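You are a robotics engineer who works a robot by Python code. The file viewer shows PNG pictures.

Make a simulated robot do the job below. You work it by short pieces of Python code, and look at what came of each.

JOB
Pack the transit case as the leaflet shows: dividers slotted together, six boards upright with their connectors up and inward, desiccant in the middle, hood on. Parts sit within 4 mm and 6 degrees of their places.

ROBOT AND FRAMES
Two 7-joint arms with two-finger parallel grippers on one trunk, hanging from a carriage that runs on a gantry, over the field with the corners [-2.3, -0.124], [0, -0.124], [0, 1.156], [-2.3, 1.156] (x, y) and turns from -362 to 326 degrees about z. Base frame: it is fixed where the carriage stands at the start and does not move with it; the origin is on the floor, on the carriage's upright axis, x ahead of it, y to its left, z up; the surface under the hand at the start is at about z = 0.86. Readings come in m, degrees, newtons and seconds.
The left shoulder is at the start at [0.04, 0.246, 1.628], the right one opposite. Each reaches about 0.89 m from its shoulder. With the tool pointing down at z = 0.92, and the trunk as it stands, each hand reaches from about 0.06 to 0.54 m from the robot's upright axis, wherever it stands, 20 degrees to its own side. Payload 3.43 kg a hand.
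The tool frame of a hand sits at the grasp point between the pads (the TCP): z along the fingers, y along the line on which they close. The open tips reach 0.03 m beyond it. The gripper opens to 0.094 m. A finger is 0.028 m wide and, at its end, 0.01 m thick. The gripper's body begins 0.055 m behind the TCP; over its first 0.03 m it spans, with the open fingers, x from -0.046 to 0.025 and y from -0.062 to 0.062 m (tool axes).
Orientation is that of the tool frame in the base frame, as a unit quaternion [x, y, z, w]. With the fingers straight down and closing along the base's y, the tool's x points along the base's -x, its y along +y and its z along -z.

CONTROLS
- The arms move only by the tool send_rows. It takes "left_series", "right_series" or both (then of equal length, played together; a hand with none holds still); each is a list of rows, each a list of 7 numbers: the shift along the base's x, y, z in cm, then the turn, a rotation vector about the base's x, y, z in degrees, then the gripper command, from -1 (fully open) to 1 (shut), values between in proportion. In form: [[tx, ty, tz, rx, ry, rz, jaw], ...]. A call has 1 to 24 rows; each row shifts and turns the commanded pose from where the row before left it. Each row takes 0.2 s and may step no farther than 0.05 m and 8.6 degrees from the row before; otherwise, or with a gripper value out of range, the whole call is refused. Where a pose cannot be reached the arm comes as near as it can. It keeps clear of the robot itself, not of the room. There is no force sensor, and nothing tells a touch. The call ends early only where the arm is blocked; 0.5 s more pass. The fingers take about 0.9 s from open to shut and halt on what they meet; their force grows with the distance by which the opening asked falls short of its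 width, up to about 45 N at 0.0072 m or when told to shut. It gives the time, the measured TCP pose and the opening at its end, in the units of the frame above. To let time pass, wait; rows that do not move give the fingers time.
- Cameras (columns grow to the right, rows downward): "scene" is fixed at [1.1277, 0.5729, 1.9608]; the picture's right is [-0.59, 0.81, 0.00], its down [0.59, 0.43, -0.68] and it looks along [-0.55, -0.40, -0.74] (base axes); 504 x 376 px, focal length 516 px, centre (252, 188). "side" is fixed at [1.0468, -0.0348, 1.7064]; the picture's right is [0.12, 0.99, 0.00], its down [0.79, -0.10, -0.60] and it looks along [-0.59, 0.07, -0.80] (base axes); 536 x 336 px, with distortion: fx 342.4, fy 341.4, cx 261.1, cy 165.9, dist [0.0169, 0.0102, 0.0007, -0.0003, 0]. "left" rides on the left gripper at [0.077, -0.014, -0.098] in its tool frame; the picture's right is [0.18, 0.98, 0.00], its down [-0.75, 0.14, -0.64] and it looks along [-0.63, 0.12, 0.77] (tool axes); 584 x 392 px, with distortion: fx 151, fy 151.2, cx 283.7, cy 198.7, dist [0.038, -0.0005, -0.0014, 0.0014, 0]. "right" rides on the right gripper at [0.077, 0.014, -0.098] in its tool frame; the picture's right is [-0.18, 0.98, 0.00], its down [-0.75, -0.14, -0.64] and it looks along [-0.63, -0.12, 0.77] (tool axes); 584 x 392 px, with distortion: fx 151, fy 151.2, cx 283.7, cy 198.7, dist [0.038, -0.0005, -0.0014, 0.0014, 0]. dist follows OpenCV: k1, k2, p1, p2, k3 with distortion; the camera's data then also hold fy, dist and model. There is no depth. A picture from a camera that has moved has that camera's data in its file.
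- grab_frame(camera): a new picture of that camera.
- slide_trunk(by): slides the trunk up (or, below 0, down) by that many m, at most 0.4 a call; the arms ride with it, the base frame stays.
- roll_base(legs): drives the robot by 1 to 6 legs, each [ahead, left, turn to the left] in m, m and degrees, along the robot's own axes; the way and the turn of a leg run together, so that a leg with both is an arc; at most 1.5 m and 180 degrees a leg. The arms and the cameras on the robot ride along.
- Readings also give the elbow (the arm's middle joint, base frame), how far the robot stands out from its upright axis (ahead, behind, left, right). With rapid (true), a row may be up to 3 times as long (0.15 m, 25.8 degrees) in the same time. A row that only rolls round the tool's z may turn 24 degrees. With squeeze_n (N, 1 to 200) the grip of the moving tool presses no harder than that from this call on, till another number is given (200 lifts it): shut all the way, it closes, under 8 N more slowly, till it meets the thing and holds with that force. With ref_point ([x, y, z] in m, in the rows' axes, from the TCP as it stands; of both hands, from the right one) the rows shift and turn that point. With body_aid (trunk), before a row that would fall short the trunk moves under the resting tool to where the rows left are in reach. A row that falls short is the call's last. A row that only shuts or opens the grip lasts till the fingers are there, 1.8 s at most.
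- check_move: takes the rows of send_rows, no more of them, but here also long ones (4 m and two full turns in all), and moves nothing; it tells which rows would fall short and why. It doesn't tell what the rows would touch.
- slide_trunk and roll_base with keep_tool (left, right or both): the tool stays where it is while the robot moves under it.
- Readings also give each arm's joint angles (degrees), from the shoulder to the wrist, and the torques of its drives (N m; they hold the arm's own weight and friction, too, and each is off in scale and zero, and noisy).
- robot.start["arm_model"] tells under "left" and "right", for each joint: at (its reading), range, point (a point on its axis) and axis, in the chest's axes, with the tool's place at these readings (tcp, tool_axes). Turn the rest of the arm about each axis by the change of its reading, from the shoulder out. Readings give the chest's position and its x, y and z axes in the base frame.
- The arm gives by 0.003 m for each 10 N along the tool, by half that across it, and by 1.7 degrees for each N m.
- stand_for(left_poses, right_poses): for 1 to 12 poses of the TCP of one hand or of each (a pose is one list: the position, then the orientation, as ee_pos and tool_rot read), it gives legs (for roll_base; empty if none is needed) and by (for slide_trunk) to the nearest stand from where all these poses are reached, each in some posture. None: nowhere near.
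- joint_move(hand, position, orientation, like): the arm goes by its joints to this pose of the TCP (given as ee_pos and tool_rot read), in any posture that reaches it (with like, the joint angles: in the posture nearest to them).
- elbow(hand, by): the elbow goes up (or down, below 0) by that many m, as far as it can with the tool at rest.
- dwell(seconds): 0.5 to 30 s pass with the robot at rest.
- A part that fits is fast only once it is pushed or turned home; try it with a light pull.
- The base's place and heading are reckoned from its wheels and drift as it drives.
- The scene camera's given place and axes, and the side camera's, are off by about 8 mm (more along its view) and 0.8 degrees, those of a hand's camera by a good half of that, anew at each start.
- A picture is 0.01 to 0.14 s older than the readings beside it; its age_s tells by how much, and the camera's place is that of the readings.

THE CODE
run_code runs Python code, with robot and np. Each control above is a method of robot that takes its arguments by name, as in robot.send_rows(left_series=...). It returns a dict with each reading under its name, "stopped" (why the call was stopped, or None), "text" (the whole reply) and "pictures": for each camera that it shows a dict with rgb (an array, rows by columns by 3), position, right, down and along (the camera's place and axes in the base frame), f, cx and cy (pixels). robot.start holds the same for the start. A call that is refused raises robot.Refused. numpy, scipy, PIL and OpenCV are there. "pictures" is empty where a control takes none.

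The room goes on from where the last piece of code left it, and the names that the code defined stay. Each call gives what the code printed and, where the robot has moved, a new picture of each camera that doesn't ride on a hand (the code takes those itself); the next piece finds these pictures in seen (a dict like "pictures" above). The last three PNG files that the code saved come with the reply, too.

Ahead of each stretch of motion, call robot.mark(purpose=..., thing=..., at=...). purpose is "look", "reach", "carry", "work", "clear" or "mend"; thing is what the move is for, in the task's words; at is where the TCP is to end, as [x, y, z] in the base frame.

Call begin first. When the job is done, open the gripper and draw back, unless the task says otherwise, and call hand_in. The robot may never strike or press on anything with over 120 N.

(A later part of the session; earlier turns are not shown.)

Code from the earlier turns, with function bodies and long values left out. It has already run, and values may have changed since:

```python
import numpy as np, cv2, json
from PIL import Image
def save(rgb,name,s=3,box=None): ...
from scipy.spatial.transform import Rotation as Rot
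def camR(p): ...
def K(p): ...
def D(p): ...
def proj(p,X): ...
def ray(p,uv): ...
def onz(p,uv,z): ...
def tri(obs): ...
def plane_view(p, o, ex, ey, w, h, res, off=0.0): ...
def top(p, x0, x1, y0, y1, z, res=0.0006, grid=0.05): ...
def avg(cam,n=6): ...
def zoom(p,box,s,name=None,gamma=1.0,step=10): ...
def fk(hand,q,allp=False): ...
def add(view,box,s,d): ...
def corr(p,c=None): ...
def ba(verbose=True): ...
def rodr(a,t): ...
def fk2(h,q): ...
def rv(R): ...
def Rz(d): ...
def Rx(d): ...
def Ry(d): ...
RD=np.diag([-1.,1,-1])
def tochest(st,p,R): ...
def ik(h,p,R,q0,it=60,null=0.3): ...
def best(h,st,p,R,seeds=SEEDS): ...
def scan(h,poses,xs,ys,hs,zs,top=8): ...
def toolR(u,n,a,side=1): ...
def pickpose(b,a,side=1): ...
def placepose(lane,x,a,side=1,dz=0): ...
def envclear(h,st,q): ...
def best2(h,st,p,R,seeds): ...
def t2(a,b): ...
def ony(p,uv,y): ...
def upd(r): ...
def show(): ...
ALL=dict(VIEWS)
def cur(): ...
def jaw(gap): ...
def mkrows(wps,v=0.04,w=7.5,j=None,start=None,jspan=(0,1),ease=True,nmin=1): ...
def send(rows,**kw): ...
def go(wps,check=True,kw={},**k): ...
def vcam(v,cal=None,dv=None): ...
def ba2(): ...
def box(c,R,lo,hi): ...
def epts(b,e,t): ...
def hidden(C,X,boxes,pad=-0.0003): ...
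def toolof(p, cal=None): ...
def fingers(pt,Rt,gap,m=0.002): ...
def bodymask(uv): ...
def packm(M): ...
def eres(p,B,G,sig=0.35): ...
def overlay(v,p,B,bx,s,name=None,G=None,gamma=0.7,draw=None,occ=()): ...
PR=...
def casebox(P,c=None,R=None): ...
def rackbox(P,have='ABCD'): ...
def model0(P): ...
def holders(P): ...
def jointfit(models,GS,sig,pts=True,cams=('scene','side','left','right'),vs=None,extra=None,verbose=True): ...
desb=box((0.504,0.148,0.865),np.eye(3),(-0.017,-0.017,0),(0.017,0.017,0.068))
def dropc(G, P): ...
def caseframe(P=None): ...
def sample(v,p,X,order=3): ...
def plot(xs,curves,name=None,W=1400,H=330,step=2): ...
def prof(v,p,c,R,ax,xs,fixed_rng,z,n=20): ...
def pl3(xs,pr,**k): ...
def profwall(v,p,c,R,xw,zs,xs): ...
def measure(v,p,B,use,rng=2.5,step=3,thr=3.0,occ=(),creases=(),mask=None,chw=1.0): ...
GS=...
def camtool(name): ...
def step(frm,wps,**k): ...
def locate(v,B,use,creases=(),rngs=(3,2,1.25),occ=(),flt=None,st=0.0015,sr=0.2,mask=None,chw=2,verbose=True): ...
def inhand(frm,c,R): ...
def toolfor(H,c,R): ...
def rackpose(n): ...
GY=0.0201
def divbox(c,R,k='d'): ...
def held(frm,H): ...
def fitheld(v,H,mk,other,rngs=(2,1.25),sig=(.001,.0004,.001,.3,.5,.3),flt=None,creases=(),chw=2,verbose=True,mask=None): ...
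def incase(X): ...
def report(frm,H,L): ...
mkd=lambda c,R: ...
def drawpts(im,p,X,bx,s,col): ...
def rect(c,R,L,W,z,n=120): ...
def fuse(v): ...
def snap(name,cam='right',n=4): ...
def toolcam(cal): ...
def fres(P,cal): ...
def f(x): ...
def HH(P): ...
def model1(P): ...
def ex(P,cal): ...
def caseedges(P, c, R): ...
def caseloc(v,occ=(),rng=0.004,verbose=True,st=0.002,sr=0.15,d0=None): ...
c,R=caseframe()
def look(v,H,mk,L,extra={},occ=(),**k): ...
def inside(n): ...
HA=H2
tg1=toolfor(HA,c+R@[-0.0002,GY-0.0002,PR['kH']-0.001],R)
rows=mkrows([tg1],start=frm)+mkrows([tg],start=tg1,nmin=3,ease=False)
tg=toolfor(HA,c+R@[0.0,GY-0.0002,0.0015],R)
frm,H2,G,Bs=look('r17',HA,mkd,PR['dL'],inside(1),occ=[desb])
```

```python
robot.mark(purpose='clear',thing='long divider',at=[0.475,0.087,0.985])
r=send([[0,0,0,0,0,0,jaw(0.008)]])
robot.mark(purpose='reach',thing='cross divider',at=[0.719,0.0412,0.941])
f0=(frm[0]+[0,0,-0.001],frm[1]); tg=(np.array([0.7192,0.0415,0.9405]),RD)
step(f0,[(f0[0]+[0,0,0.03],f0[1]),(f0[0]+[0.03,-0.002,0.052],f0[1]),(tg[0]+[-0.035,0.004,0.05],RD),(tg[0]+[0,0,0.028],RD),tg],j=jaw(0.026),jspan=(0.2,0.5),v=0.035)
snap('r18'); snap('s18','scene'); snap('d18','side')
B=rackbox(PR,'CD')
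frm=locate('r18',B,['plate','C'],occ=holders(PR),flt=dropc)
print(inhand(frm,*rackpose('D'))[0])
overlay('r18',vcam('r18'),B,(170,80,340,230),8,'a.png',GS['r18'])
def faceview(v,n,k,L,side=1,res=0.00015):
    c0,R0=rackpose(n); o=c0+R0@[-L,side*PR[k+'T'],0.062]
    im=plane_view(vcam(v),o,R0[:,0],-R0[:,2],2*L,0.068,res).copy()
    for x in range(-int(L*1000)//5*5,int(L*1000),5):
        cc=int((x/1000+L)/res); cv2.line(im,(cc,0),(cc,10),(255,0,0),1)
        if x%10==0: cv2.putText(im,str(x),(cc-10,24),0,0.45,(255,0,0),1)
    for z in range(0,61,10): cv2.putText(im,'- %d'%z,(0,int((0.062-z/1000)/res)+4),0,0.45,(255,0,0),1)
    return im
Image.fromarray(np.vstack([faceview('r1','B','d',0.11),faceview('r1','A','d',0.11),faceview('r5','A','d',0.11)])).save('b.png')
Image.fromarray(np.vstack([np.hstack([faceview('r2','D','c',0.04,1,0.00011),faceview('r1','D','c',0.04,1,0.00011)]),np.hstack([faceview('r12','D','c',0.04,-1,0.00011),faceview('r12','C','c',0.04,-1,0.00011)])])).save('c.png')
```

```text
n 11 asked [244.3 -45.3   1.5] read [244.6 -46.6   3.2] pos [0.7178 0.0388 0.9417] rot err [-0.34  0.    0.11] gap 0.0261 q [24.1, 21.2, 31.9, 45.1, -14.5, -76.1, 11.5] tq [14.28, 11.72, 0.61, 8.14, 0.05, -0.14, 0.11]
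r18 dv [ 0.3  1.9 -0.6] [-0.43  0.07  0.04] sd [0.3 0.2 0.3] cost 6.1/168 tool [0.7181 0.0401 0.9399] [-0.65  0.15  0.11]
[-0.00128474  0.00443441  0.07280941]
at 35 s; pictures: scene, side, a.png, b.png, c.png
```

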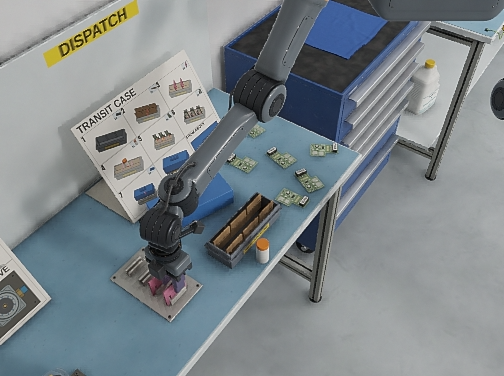

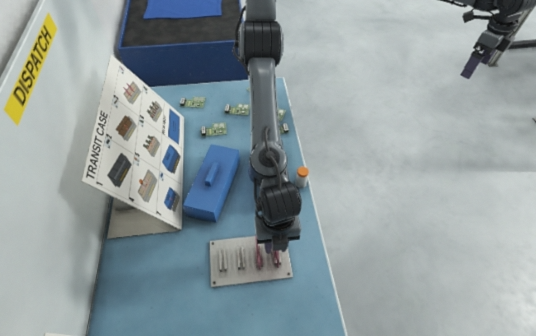

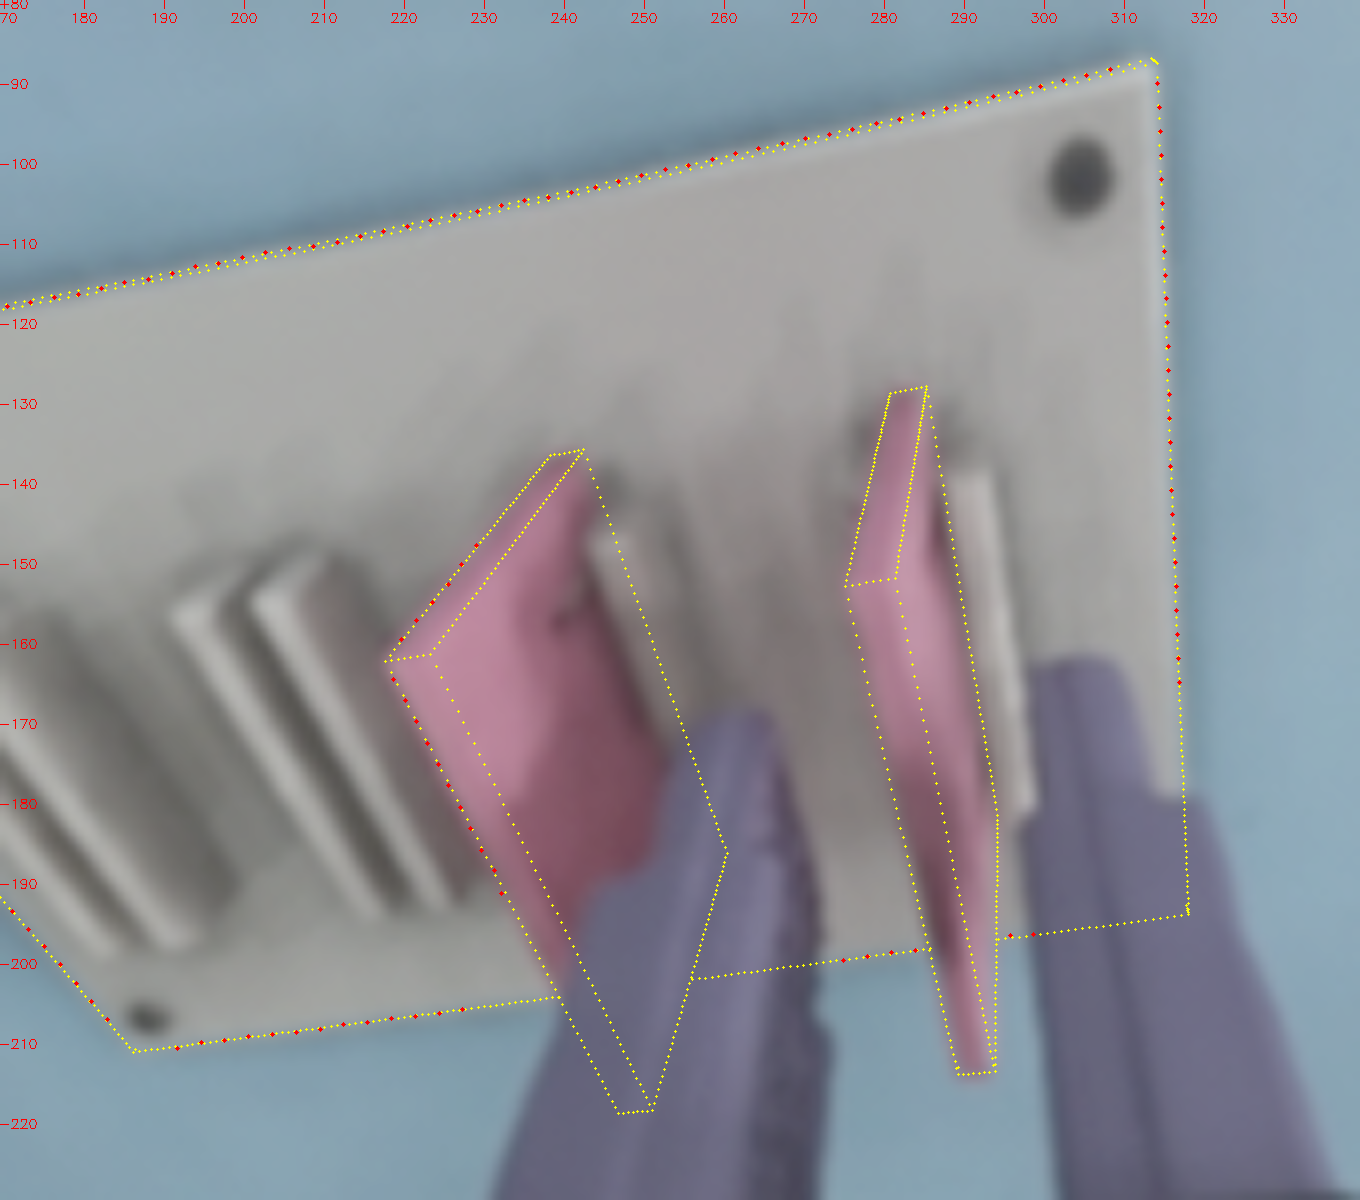

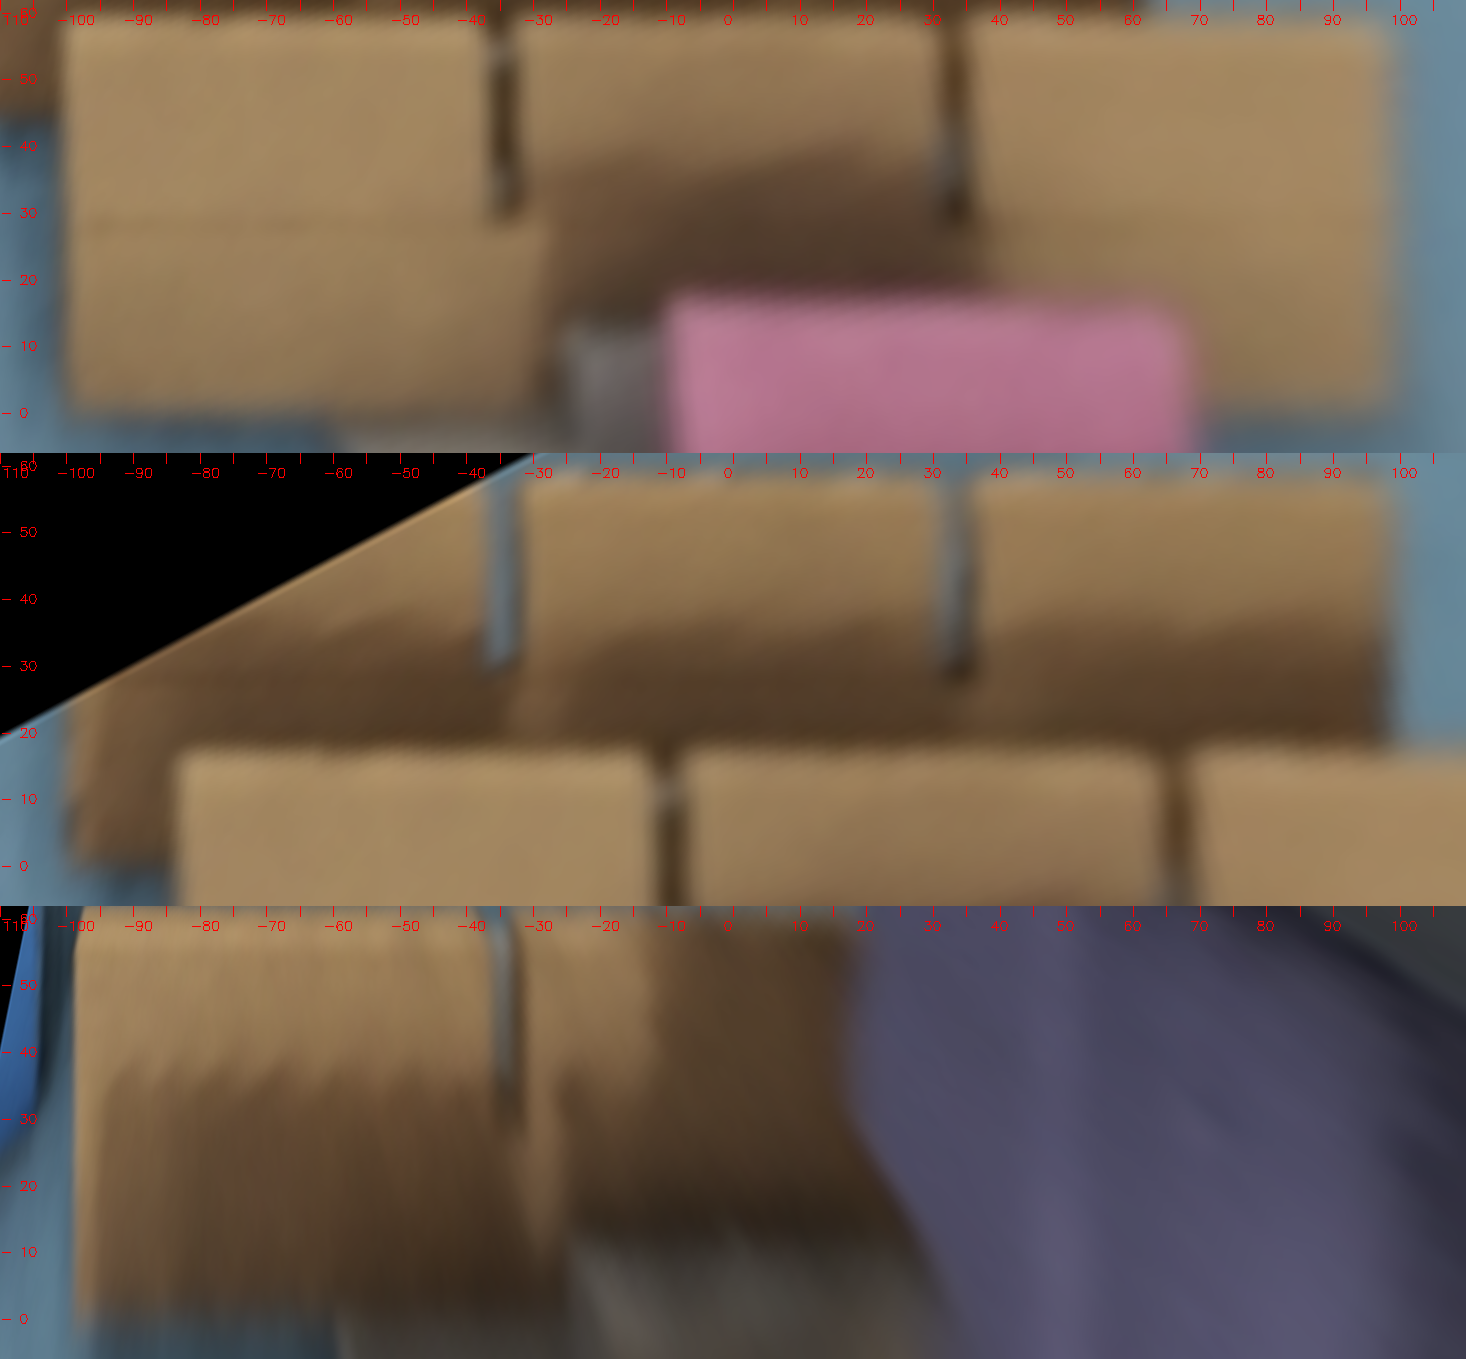

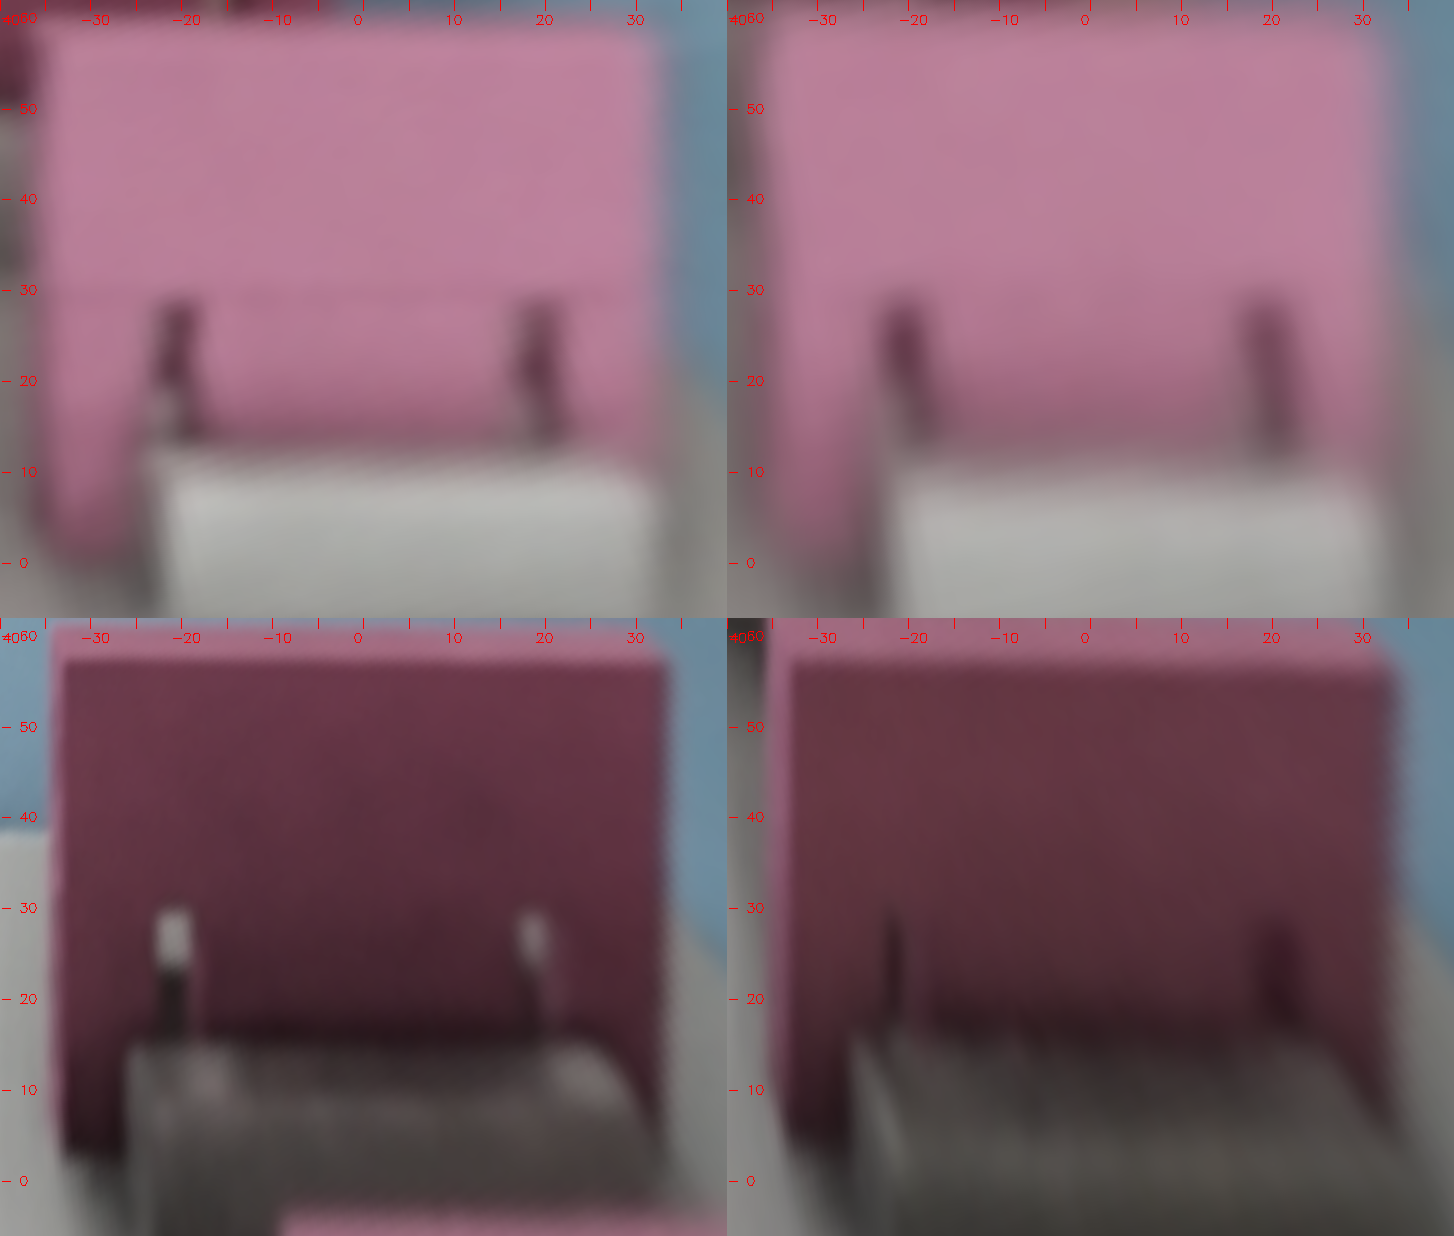

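```python
GX=0.0338; FL=0.0028
rows=mkrows([(np.array([0.7192,0.0432,0.940]),RD)],start=frm,j=jaw(0.016))
r=send(rows+[[0,0,0,0,0,0,1.0]],squeeze_n=30); show()
snap('r19'); B=rackbox(PR,'CD'); frm=locate('r19',B,['plate','C'],occ=holders(PR),flt=dropc)
cD,RDv=rackpose('D'); HD=inhand(frm,cD,RDv); print(HD[0],np.degrees(rv(HD[1]@RD)))
HD=(np.array([HD[0][0],0.0003,HD[0][2]]),Rot.from_rotvec([0,rv(HD[1]@RD)[1],0]).as_matrix()@RD)
mkc=lambda c,R:{'H':divbox(c,R,'c')}
H2,G=fitheld('r19',HD,mkc,rackbox(PR,'C'),rngs=(2.5,1.5))
overlay('r19',vcam('r19'),{**rackbox(PR,'C'),**mkc(*held(frm,HD))},(200,90,330,220),9,'a.png',G)
c,R=caseframe()
for sgn in(1,-1):
    tg=toolfor(HD,c+R@[GX,0,0.066],R@Rz(90*sgn)); p0=frm[0]
    wps=[(p0+[0,0,0.035],frm[1]),(p0+[-0.004,0.0,0.068],Rz(5*sgn)@frm[1]),(p0+[-0.05,0.006,0.082],Rz(25*sgn)@frm[1]),(tg[0]+[0.02,0,0.018],Rz(-8*sgn)@tg[1]),tg]
    print(sgn,robot.check_move(right_series=mkrows(wps,start=frm,v=0.035))['text'])
```

```text
{'t': 36.2, 'stopped': None, 'right_ee_pos': [0.7193, 0.0435, 0.9397], 'right_tool_rot': [-0.001, 1.0, 0.006, -0.002], 'right_finger_gap': 0.003, 'right_joint angles': [24.8, 21.1, 32.3, 44.2, -14.7, -75.9, 11.2], 'right_joint torques': [15.09, 11.75, 0.53, 7.95, 0.03, -0.08, 0.03], 'robot x, y, heading': [0.0001, 0.252, 35.0], 'chest position': [-0.001, 0.2483, 1.5189]}
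r19 dv [ 1.2  1.1 -0.3] [-0.48  0.03  0.05] sd [0.3 0.3 0.3] cost 6.6/187 tool [0.7199 0.0438 0.9398] [0.14 0.25 0.15]
[ 0.00040351 -0.00022328  0.07279453] [-2.55619544e+00 -2.49203729e-01  1.80944832e-03]
held d [ 0.55  0.09 -0.01] [-0.15  0.07 -0.03] cost 7.5/29
1 every row is in reach
-1 every row is in reach
at 36 s; pictures: scene, side, a.png
```

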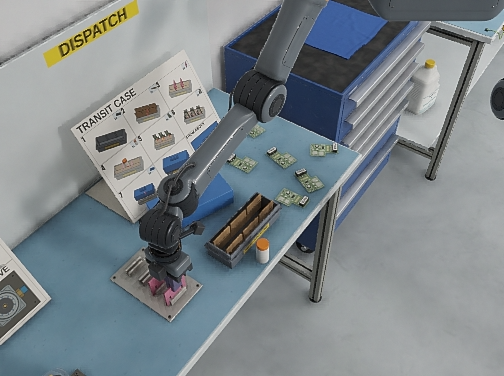

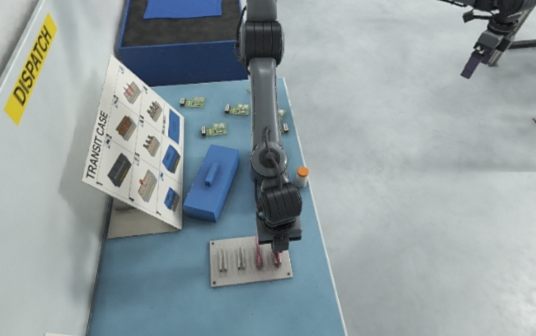

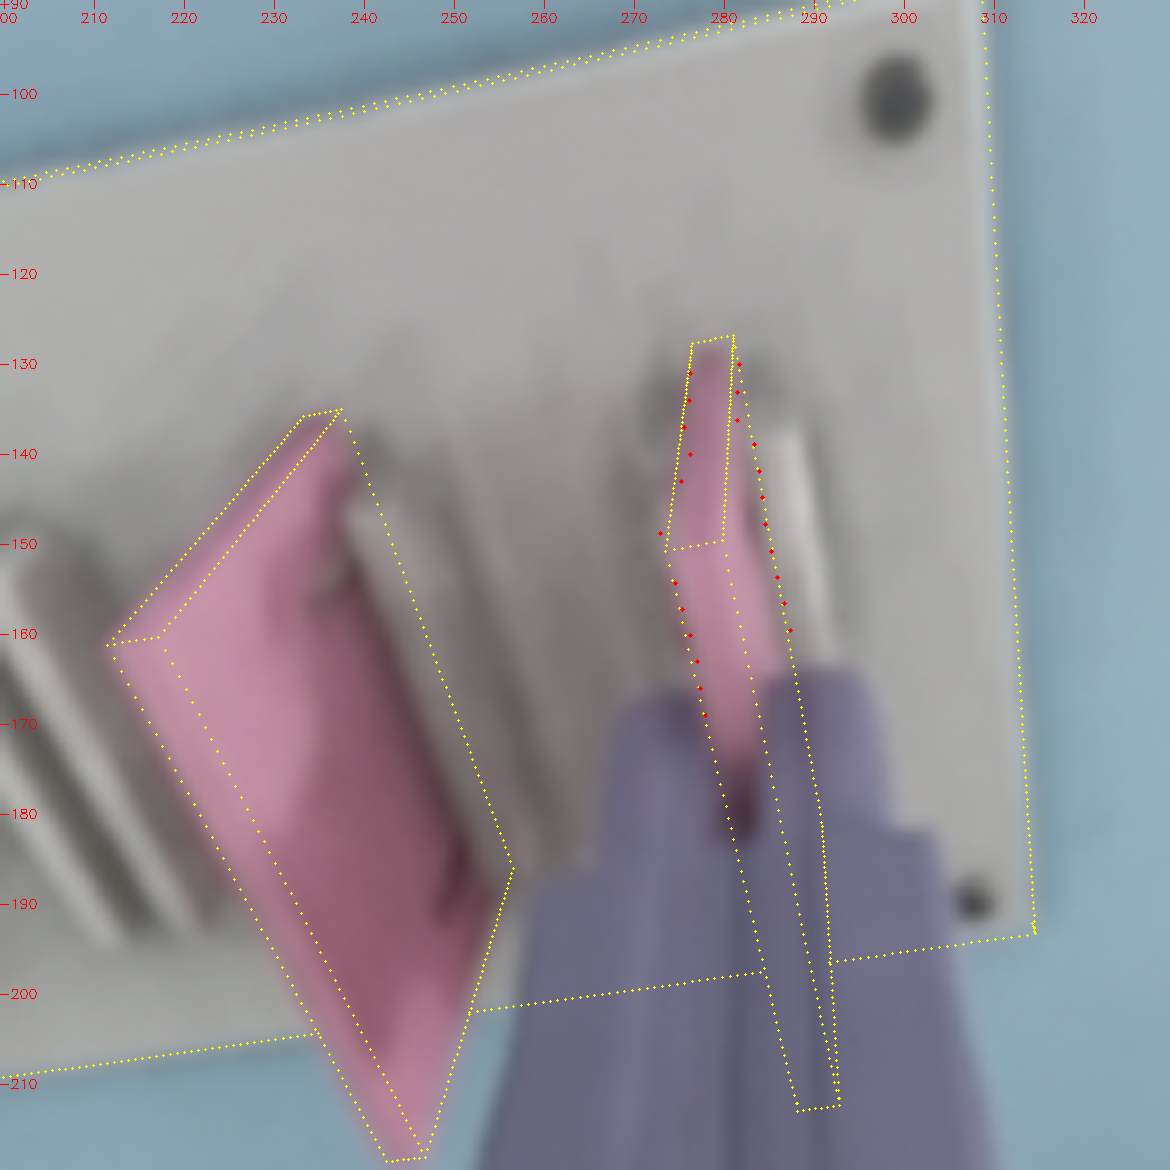

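```python
sgn=1
tg=toolfor(HD,c+R@[GX,0,0.066],R@Rz(90*sgn)); p0=frm[0]
wps=[(p0+[0,0,0.035],frm[1]),(p0+[-0.004,0.0,0.068],Rz(5*sgn)@frm[1]),(p0+[-0.05,0.006,0.082],Rz(25*sgn)@frm[1]),(tg[0]+[0.02,0,0.018],Rz(-8*sgn)@tg[1]),tg]
robot.mark(purpose='carry',thing='cross divider',at=[0.5091,0.0657,0.938])
step(frm,wps,v=0.035,w=8)
frm,H2,G,Bs=look('r20',HD,mkc,PR['cL'],inside(2),occ=[desb])
snap('s20','scene');snap('d20','side')
Image.fromarray(np.vstack([overlay('r20',vcam('r20'),Bs,(170,90,450,220),5.3,None,G),zoom(ALL['r20'],(170,90,450,220),5.3,None,0.6)])).save('a.png')
zoom(ALL['r20'],(0,0,584,300),2.5,'b.png',0.8,20)
```

```text
n 14 asked [-210.4   22.6   61.6] read [-211.6   22.1   62.6] pos [0.5077 0.0656 1.0023] rot err [ 0.26  0.64 -0.04] gap 0.003 q [5.5, -11.5, 58.6, 101.9, -64.0, -102.2, -49.0] tq [8.01, 4.44, -2.56, 7.61, 0.13, -0.06, 0.11]
r20 dv [-0.1  0.2 -1.1] [0.08 0.01 0.05] sd [0.6 0.4 0.3] tool [0.5073 0.0667 1.0015] [ 0.47  0.49 88.92] res {0: -0.4, 1: -0.1, 4: 0.3, 6: 0.1, 7: 0.1, 10: -0.1}
held d [ 0.16 -0.12  0.07] [-0.13  0.13  0.07] cost 2.9/31
ends in case mm [[30.9, -32.0, 65.9], [30.9, 33.3, 66.2]] rot [ 0.66  0.3  90.02]
ends in case mm [[31.0, -31.9, 66.1], [30.9, 33.5, 66.2]] rot [ 0.46  0.3  90.08]
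at 39 s; pictures: scene, side, a.png, b.png
```

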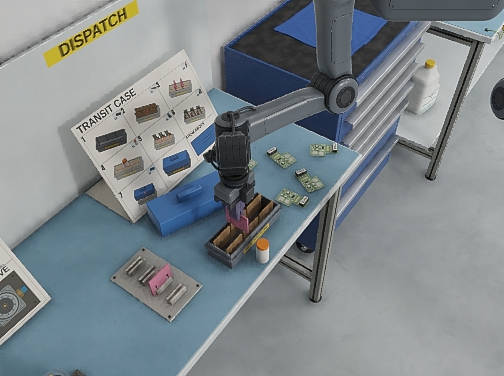

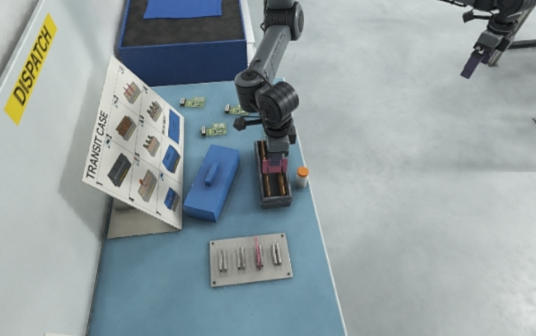

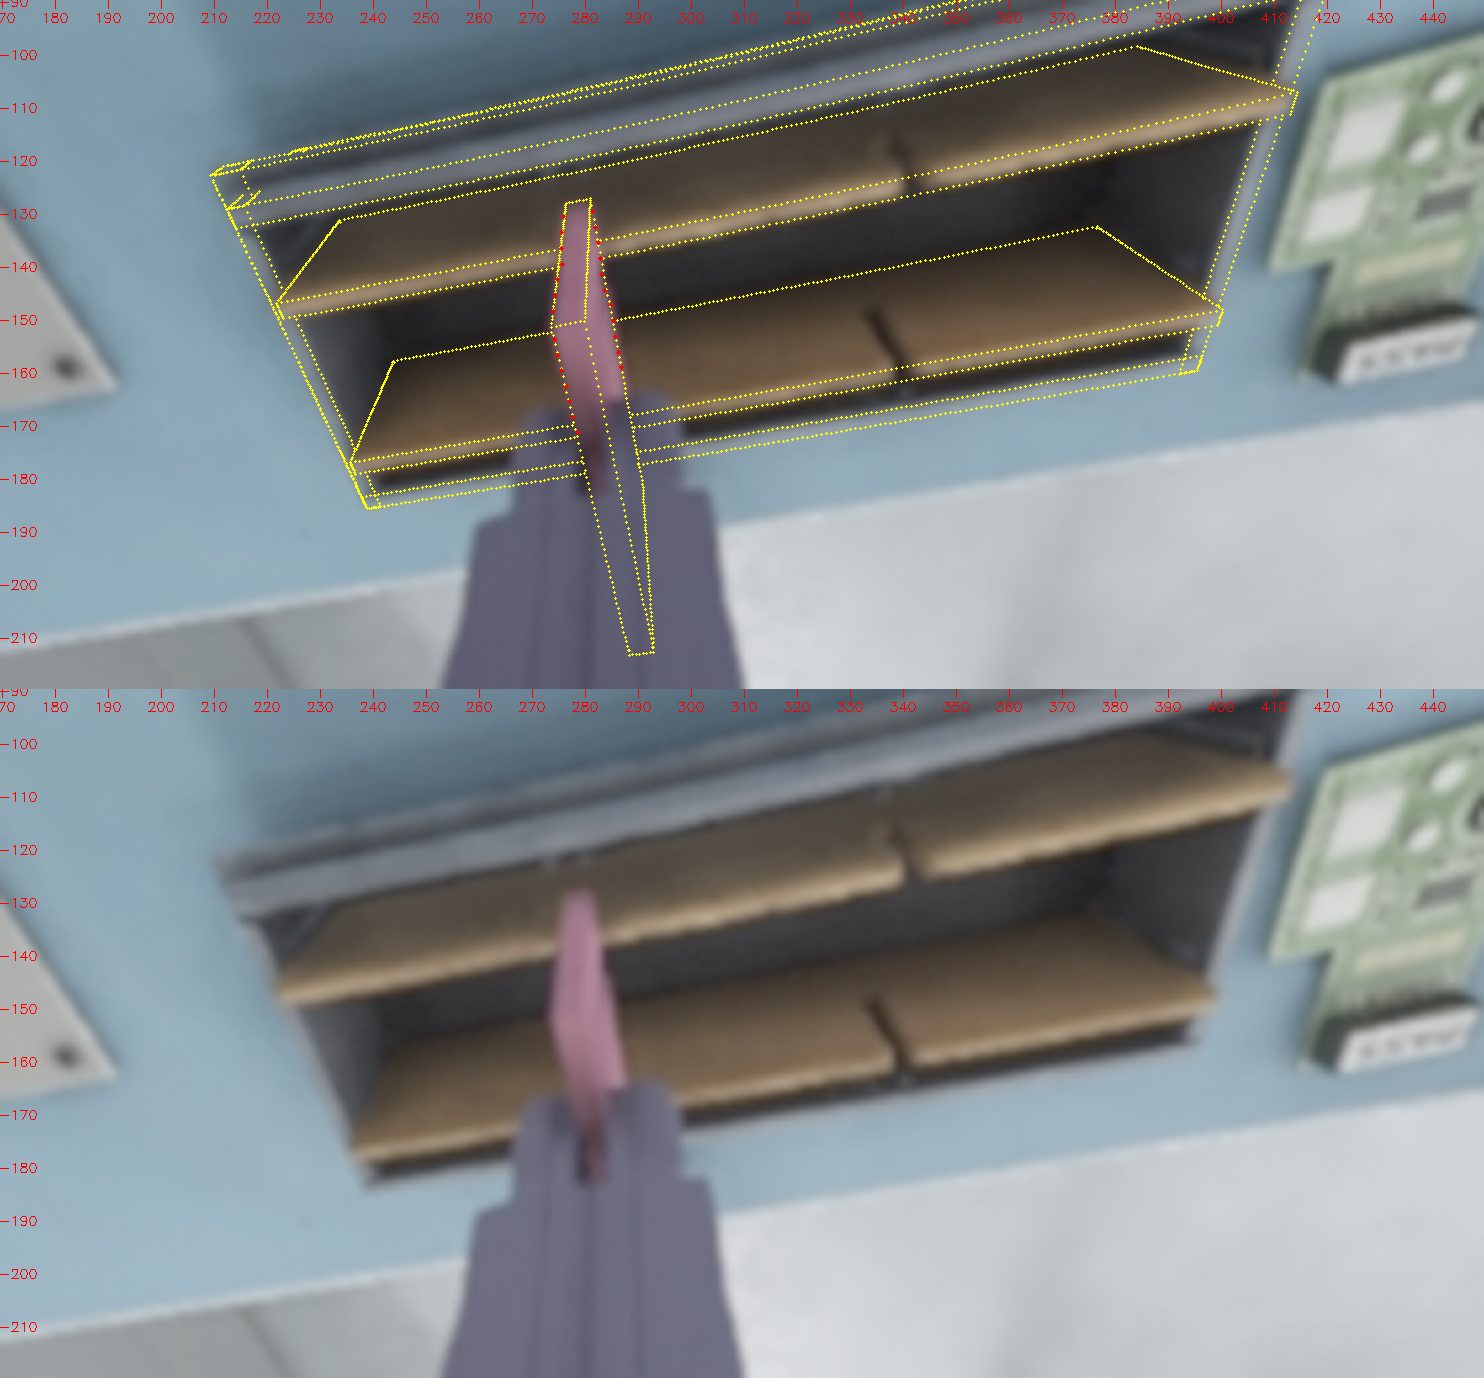

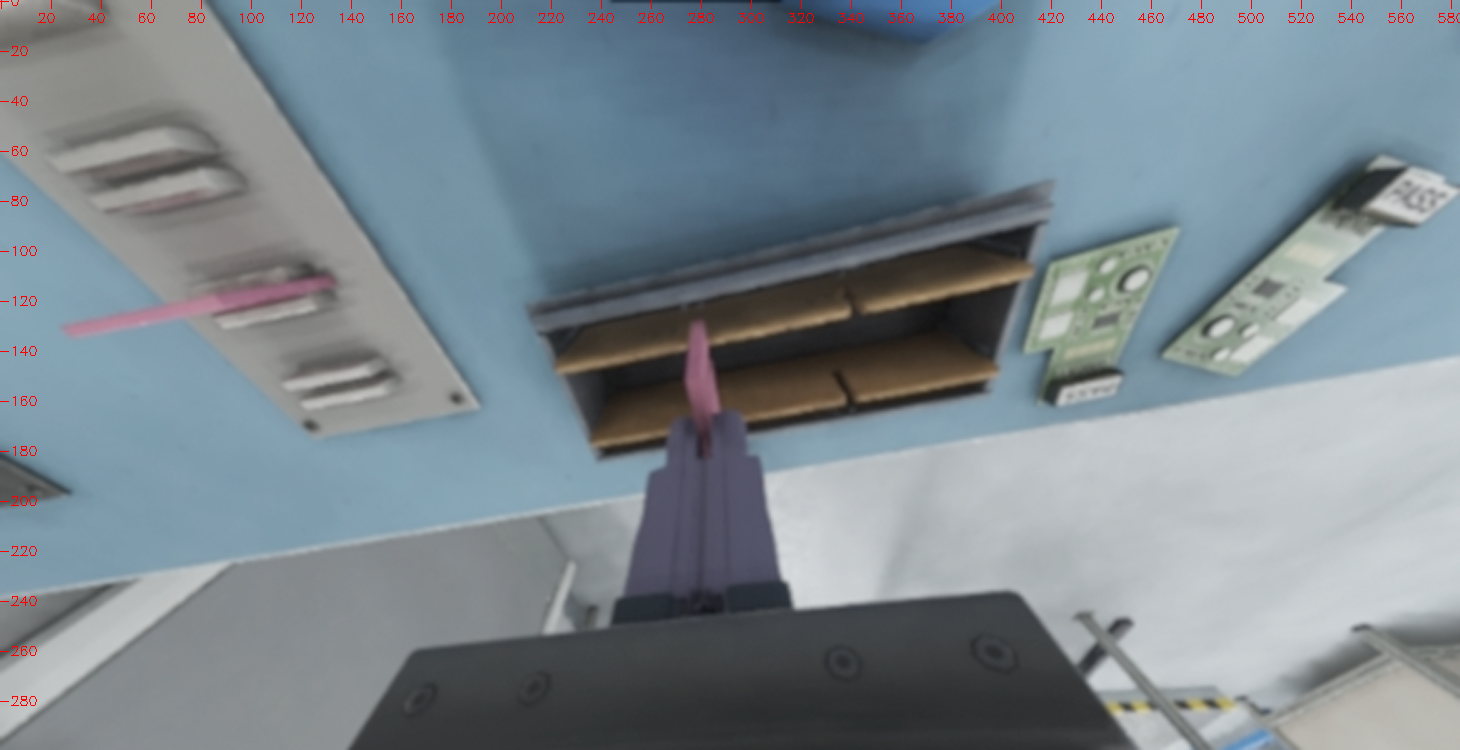

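```python
def topcase(v,z,x0=-0.11,x1=0.11,y0=-0.045,y1=0.045,res=0.00015,gain=1.6):
    c,R=caseframe(); im=plane_view(vcam(v),c+R@[x0,y0,z],R[:,0],R[:,1],x1-x0,y1-y0,res)
    im=(255*((im/255.)*gain).clip(0,1)**0.8).astype(np.uint8).copy()
    for x in range(int(np.ceil(x0*200))*5,int(x1*1000),5):
        cc=int((x/1000-x0)/res); cv2.line(im,(cc,0),(cc,10),(255,0,0),1)
        if x%10==0: cv2.putText(im,str(x),(cc-10,24),0,0.45,(255,0,0),1)
    for y in range(int(np.ceil(y0*100))*10,int(y1*1000),10): cv2.putText(im,'- %d'%y,(0,int((y/1000-y0)/res)+4),0,0.45,(255,0,0),1)
    return im
ZD=FL+PR['dH']
Image.fromarray(np.vstack([topcase('r20',ZD),topcase('r20',0.044)])).save('a.png')
p=vcam('r20'); c,R=caseframe(); xs=np.arange(-106,106,0.2)
ims=[pl3(xs,prof('r20',p,c,R,0,xs,(y-0.7,y+0.7),ZD),H=220,step=4) for y in(-20.1,20.1)]
xs=np.arange(-42,42,0.2)
ims+=[pl3(xs,prof('r20',p,c,R,1,xs,rg,ZD),H=220) for rg in[(-90,-45),(-20,10),(60,90)]]
Image.fromarray(np.vstack(ims)).save('b.png')
Image.fromarray(np.vstack([topcase('r17',ZD),topcase('r3',0.044)])).save('c.png')
```

```text
at 39 s; pictures: a.png, b.png, c.png
```

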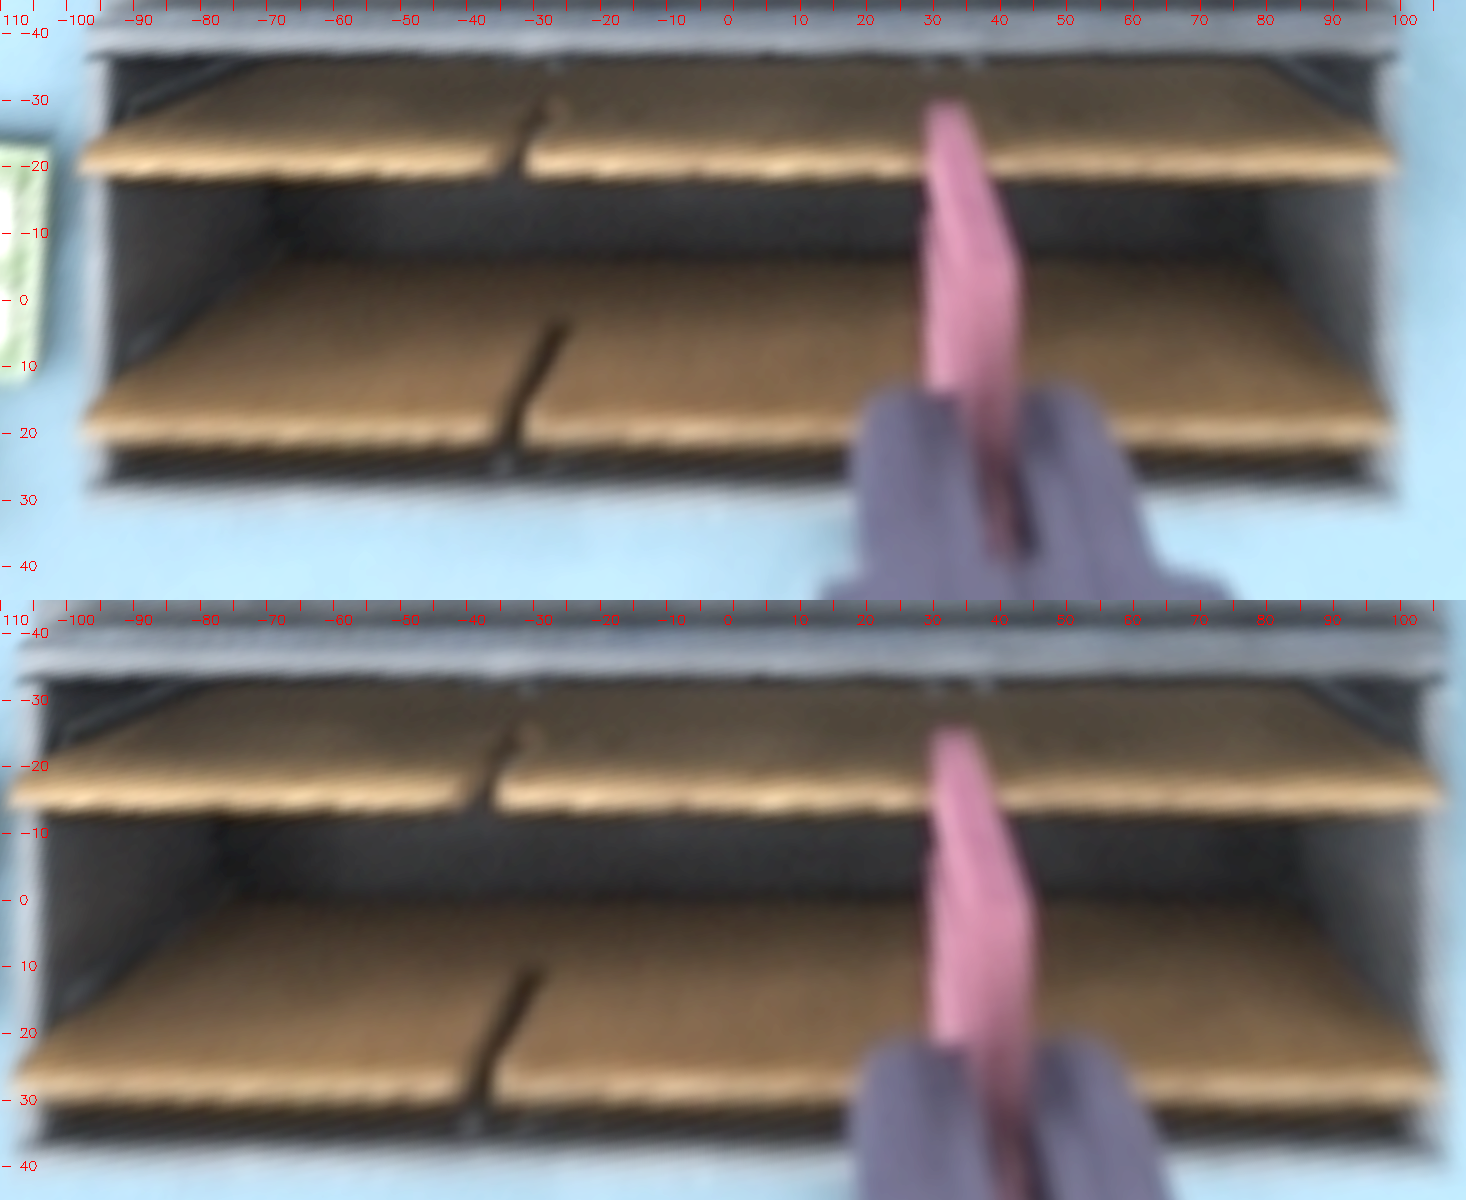

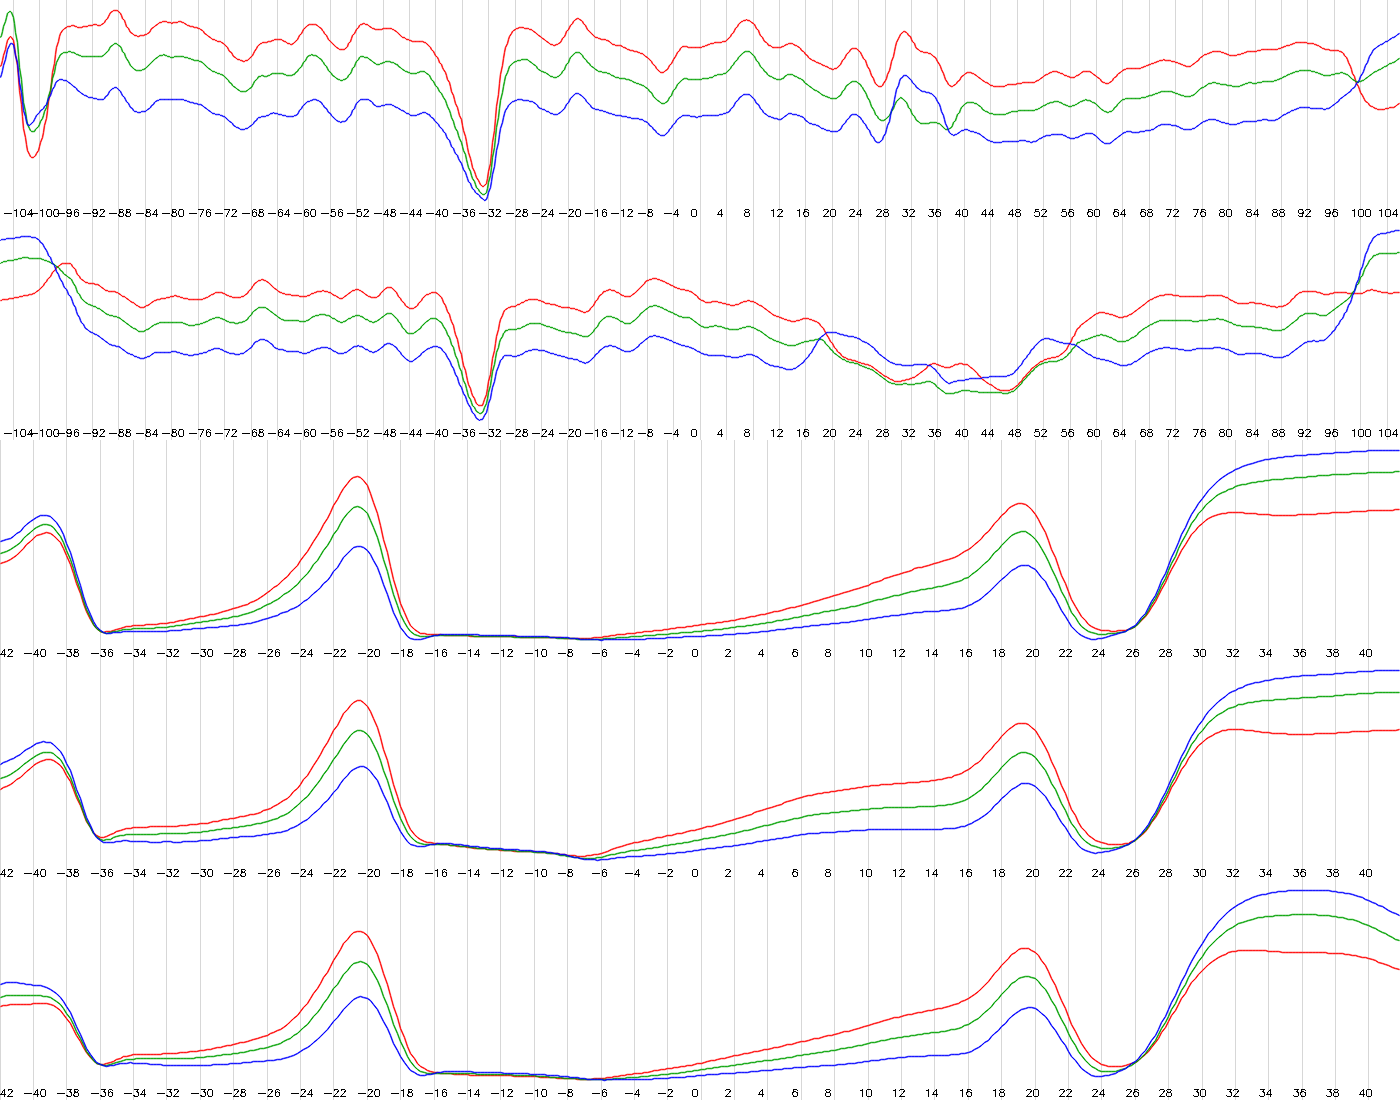

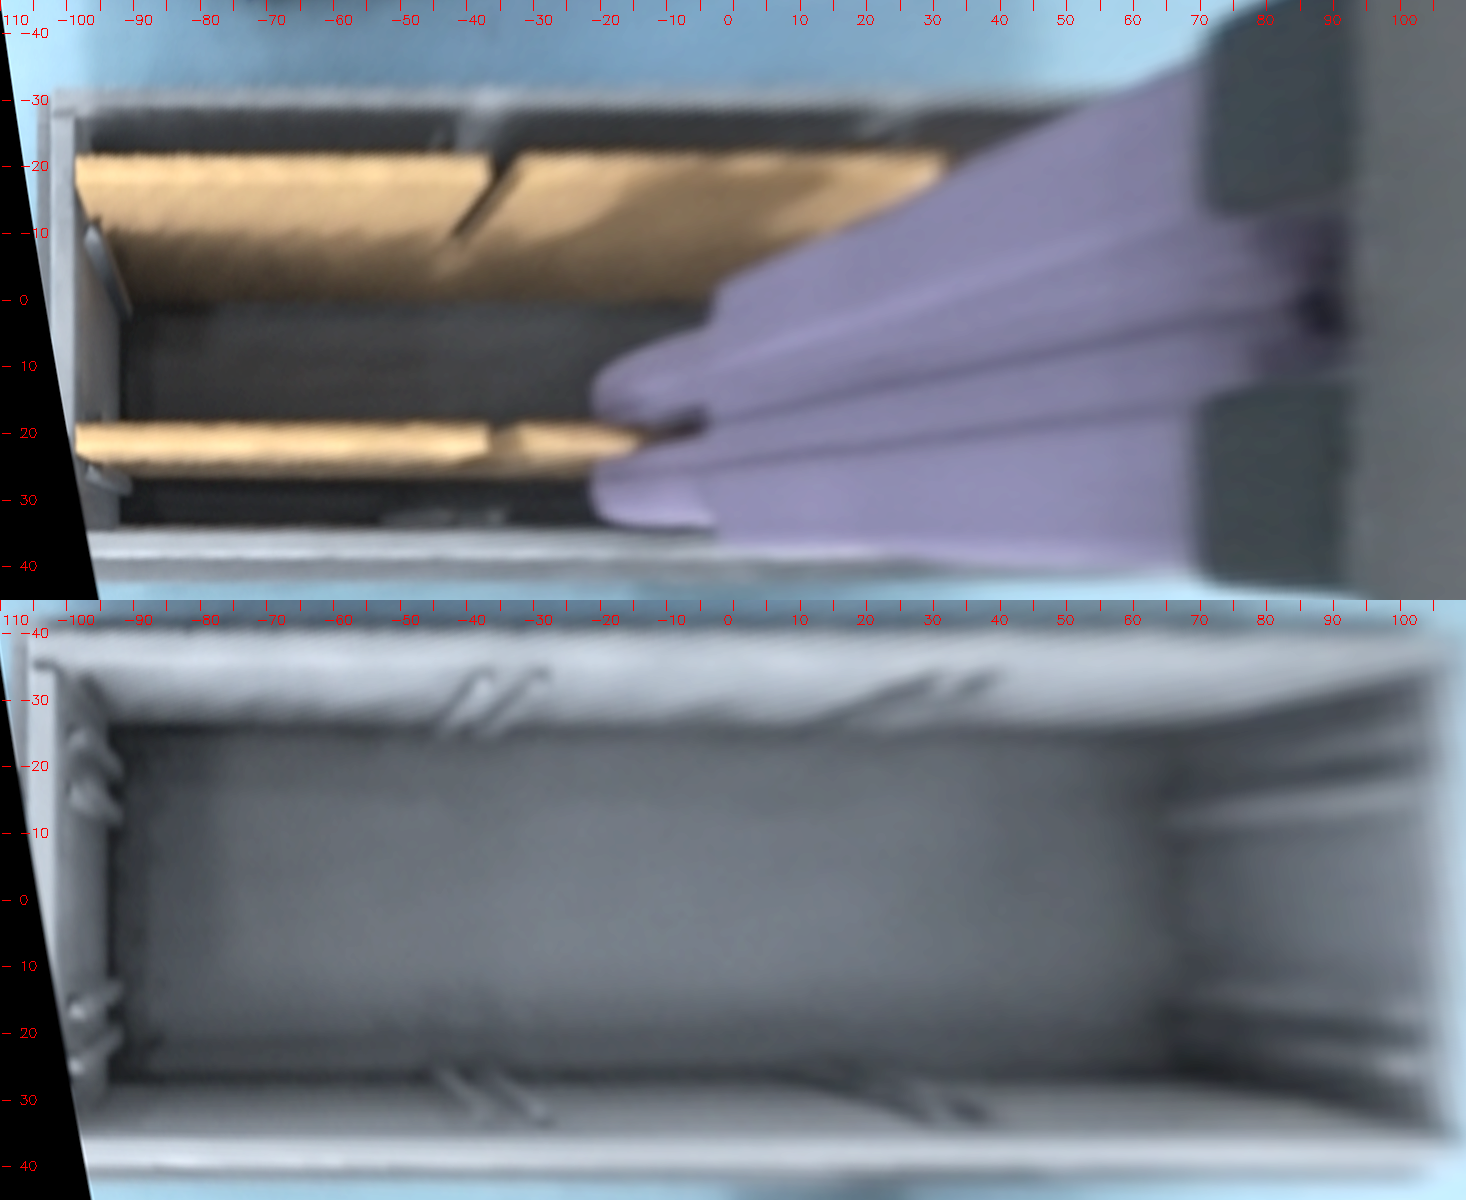

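```python
HD=(0.5*(HD[0]+H2[0]),H2[1])
tg=toolfor(HD,c+R@[GX,-0.0003,ZD+0.002],R@Rz(90))
step(frm,[tg],nmin=2)
frm,H2,G,Bs=look('r21',HD,mkc,PR['cL'],inside(2),occ=[desb])
snap('s21','scene');snap('d21','side')
Image.fromarray(np.hstack([overlay('r21',vcam('r21'),Bs,(250,110,310,190),12,None,G),zoom(ALL['r21'],(250,110,310,190),12,None,0.6)])).save('a.png')
Image.fromarray(np.hstack([overlay('d21',vcam('d21'),Bs,(250,150,300,200),14),zoom(ALL['d21'],(250,150,300,200),14,None,0.7)])).save('b.png')
Image.fromarray(np.hstack([overlay('s21',vcam('s21'),Bs,(215,200,265,250),14),zoom(ALL['s21'],(215,200,265,250),14,None,0.7)])).save('c.png')
```

```text
n 2 asked [ 2.3 -0.9 -5.1] read [ 2.6  0.2 -4. ] pos [0.5103 0.0658 0.9983] rot err [-0.13 -0.21  0.11] gap 0.003 q [4.2, -10.3, 57.1, 101.1, -64.2, -100.4, -47.3] tq [8.1, 4.71, -1.66, 8.25, 0.07, 0.03, 0.02]
r21 dv [ 0.3  0.4 -0.9] [ 0.11  0.03 -0.02] sd [0.6 0.4 0.3] tool [0.5097 0.0666 0.997 ] [-0.16  0.14 88.87] res {0: -0.4, 1: -0.1, 4: 0.3, 6: 0.1, 7: 0.0, 10: -0.0}
held d [ 0.45 -0.03  0.09] [ 0.04 -0.03  0.02] cost 2.7/31
ends in case mm [[34.2, -32.2, 61.7], [34.2, 33.1, 61.6]] rot [-1.700e-01 -5.000e-02  9.003e+01]
ends in case mm [[34.2, -31.8, 61.7], [34.2, 33.6, 61.7]] rot [-1.100e-01 -4.000e-02  9.005e+01]
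at 40 s; pictures: scene, side, a.png, b.png, c.png
```

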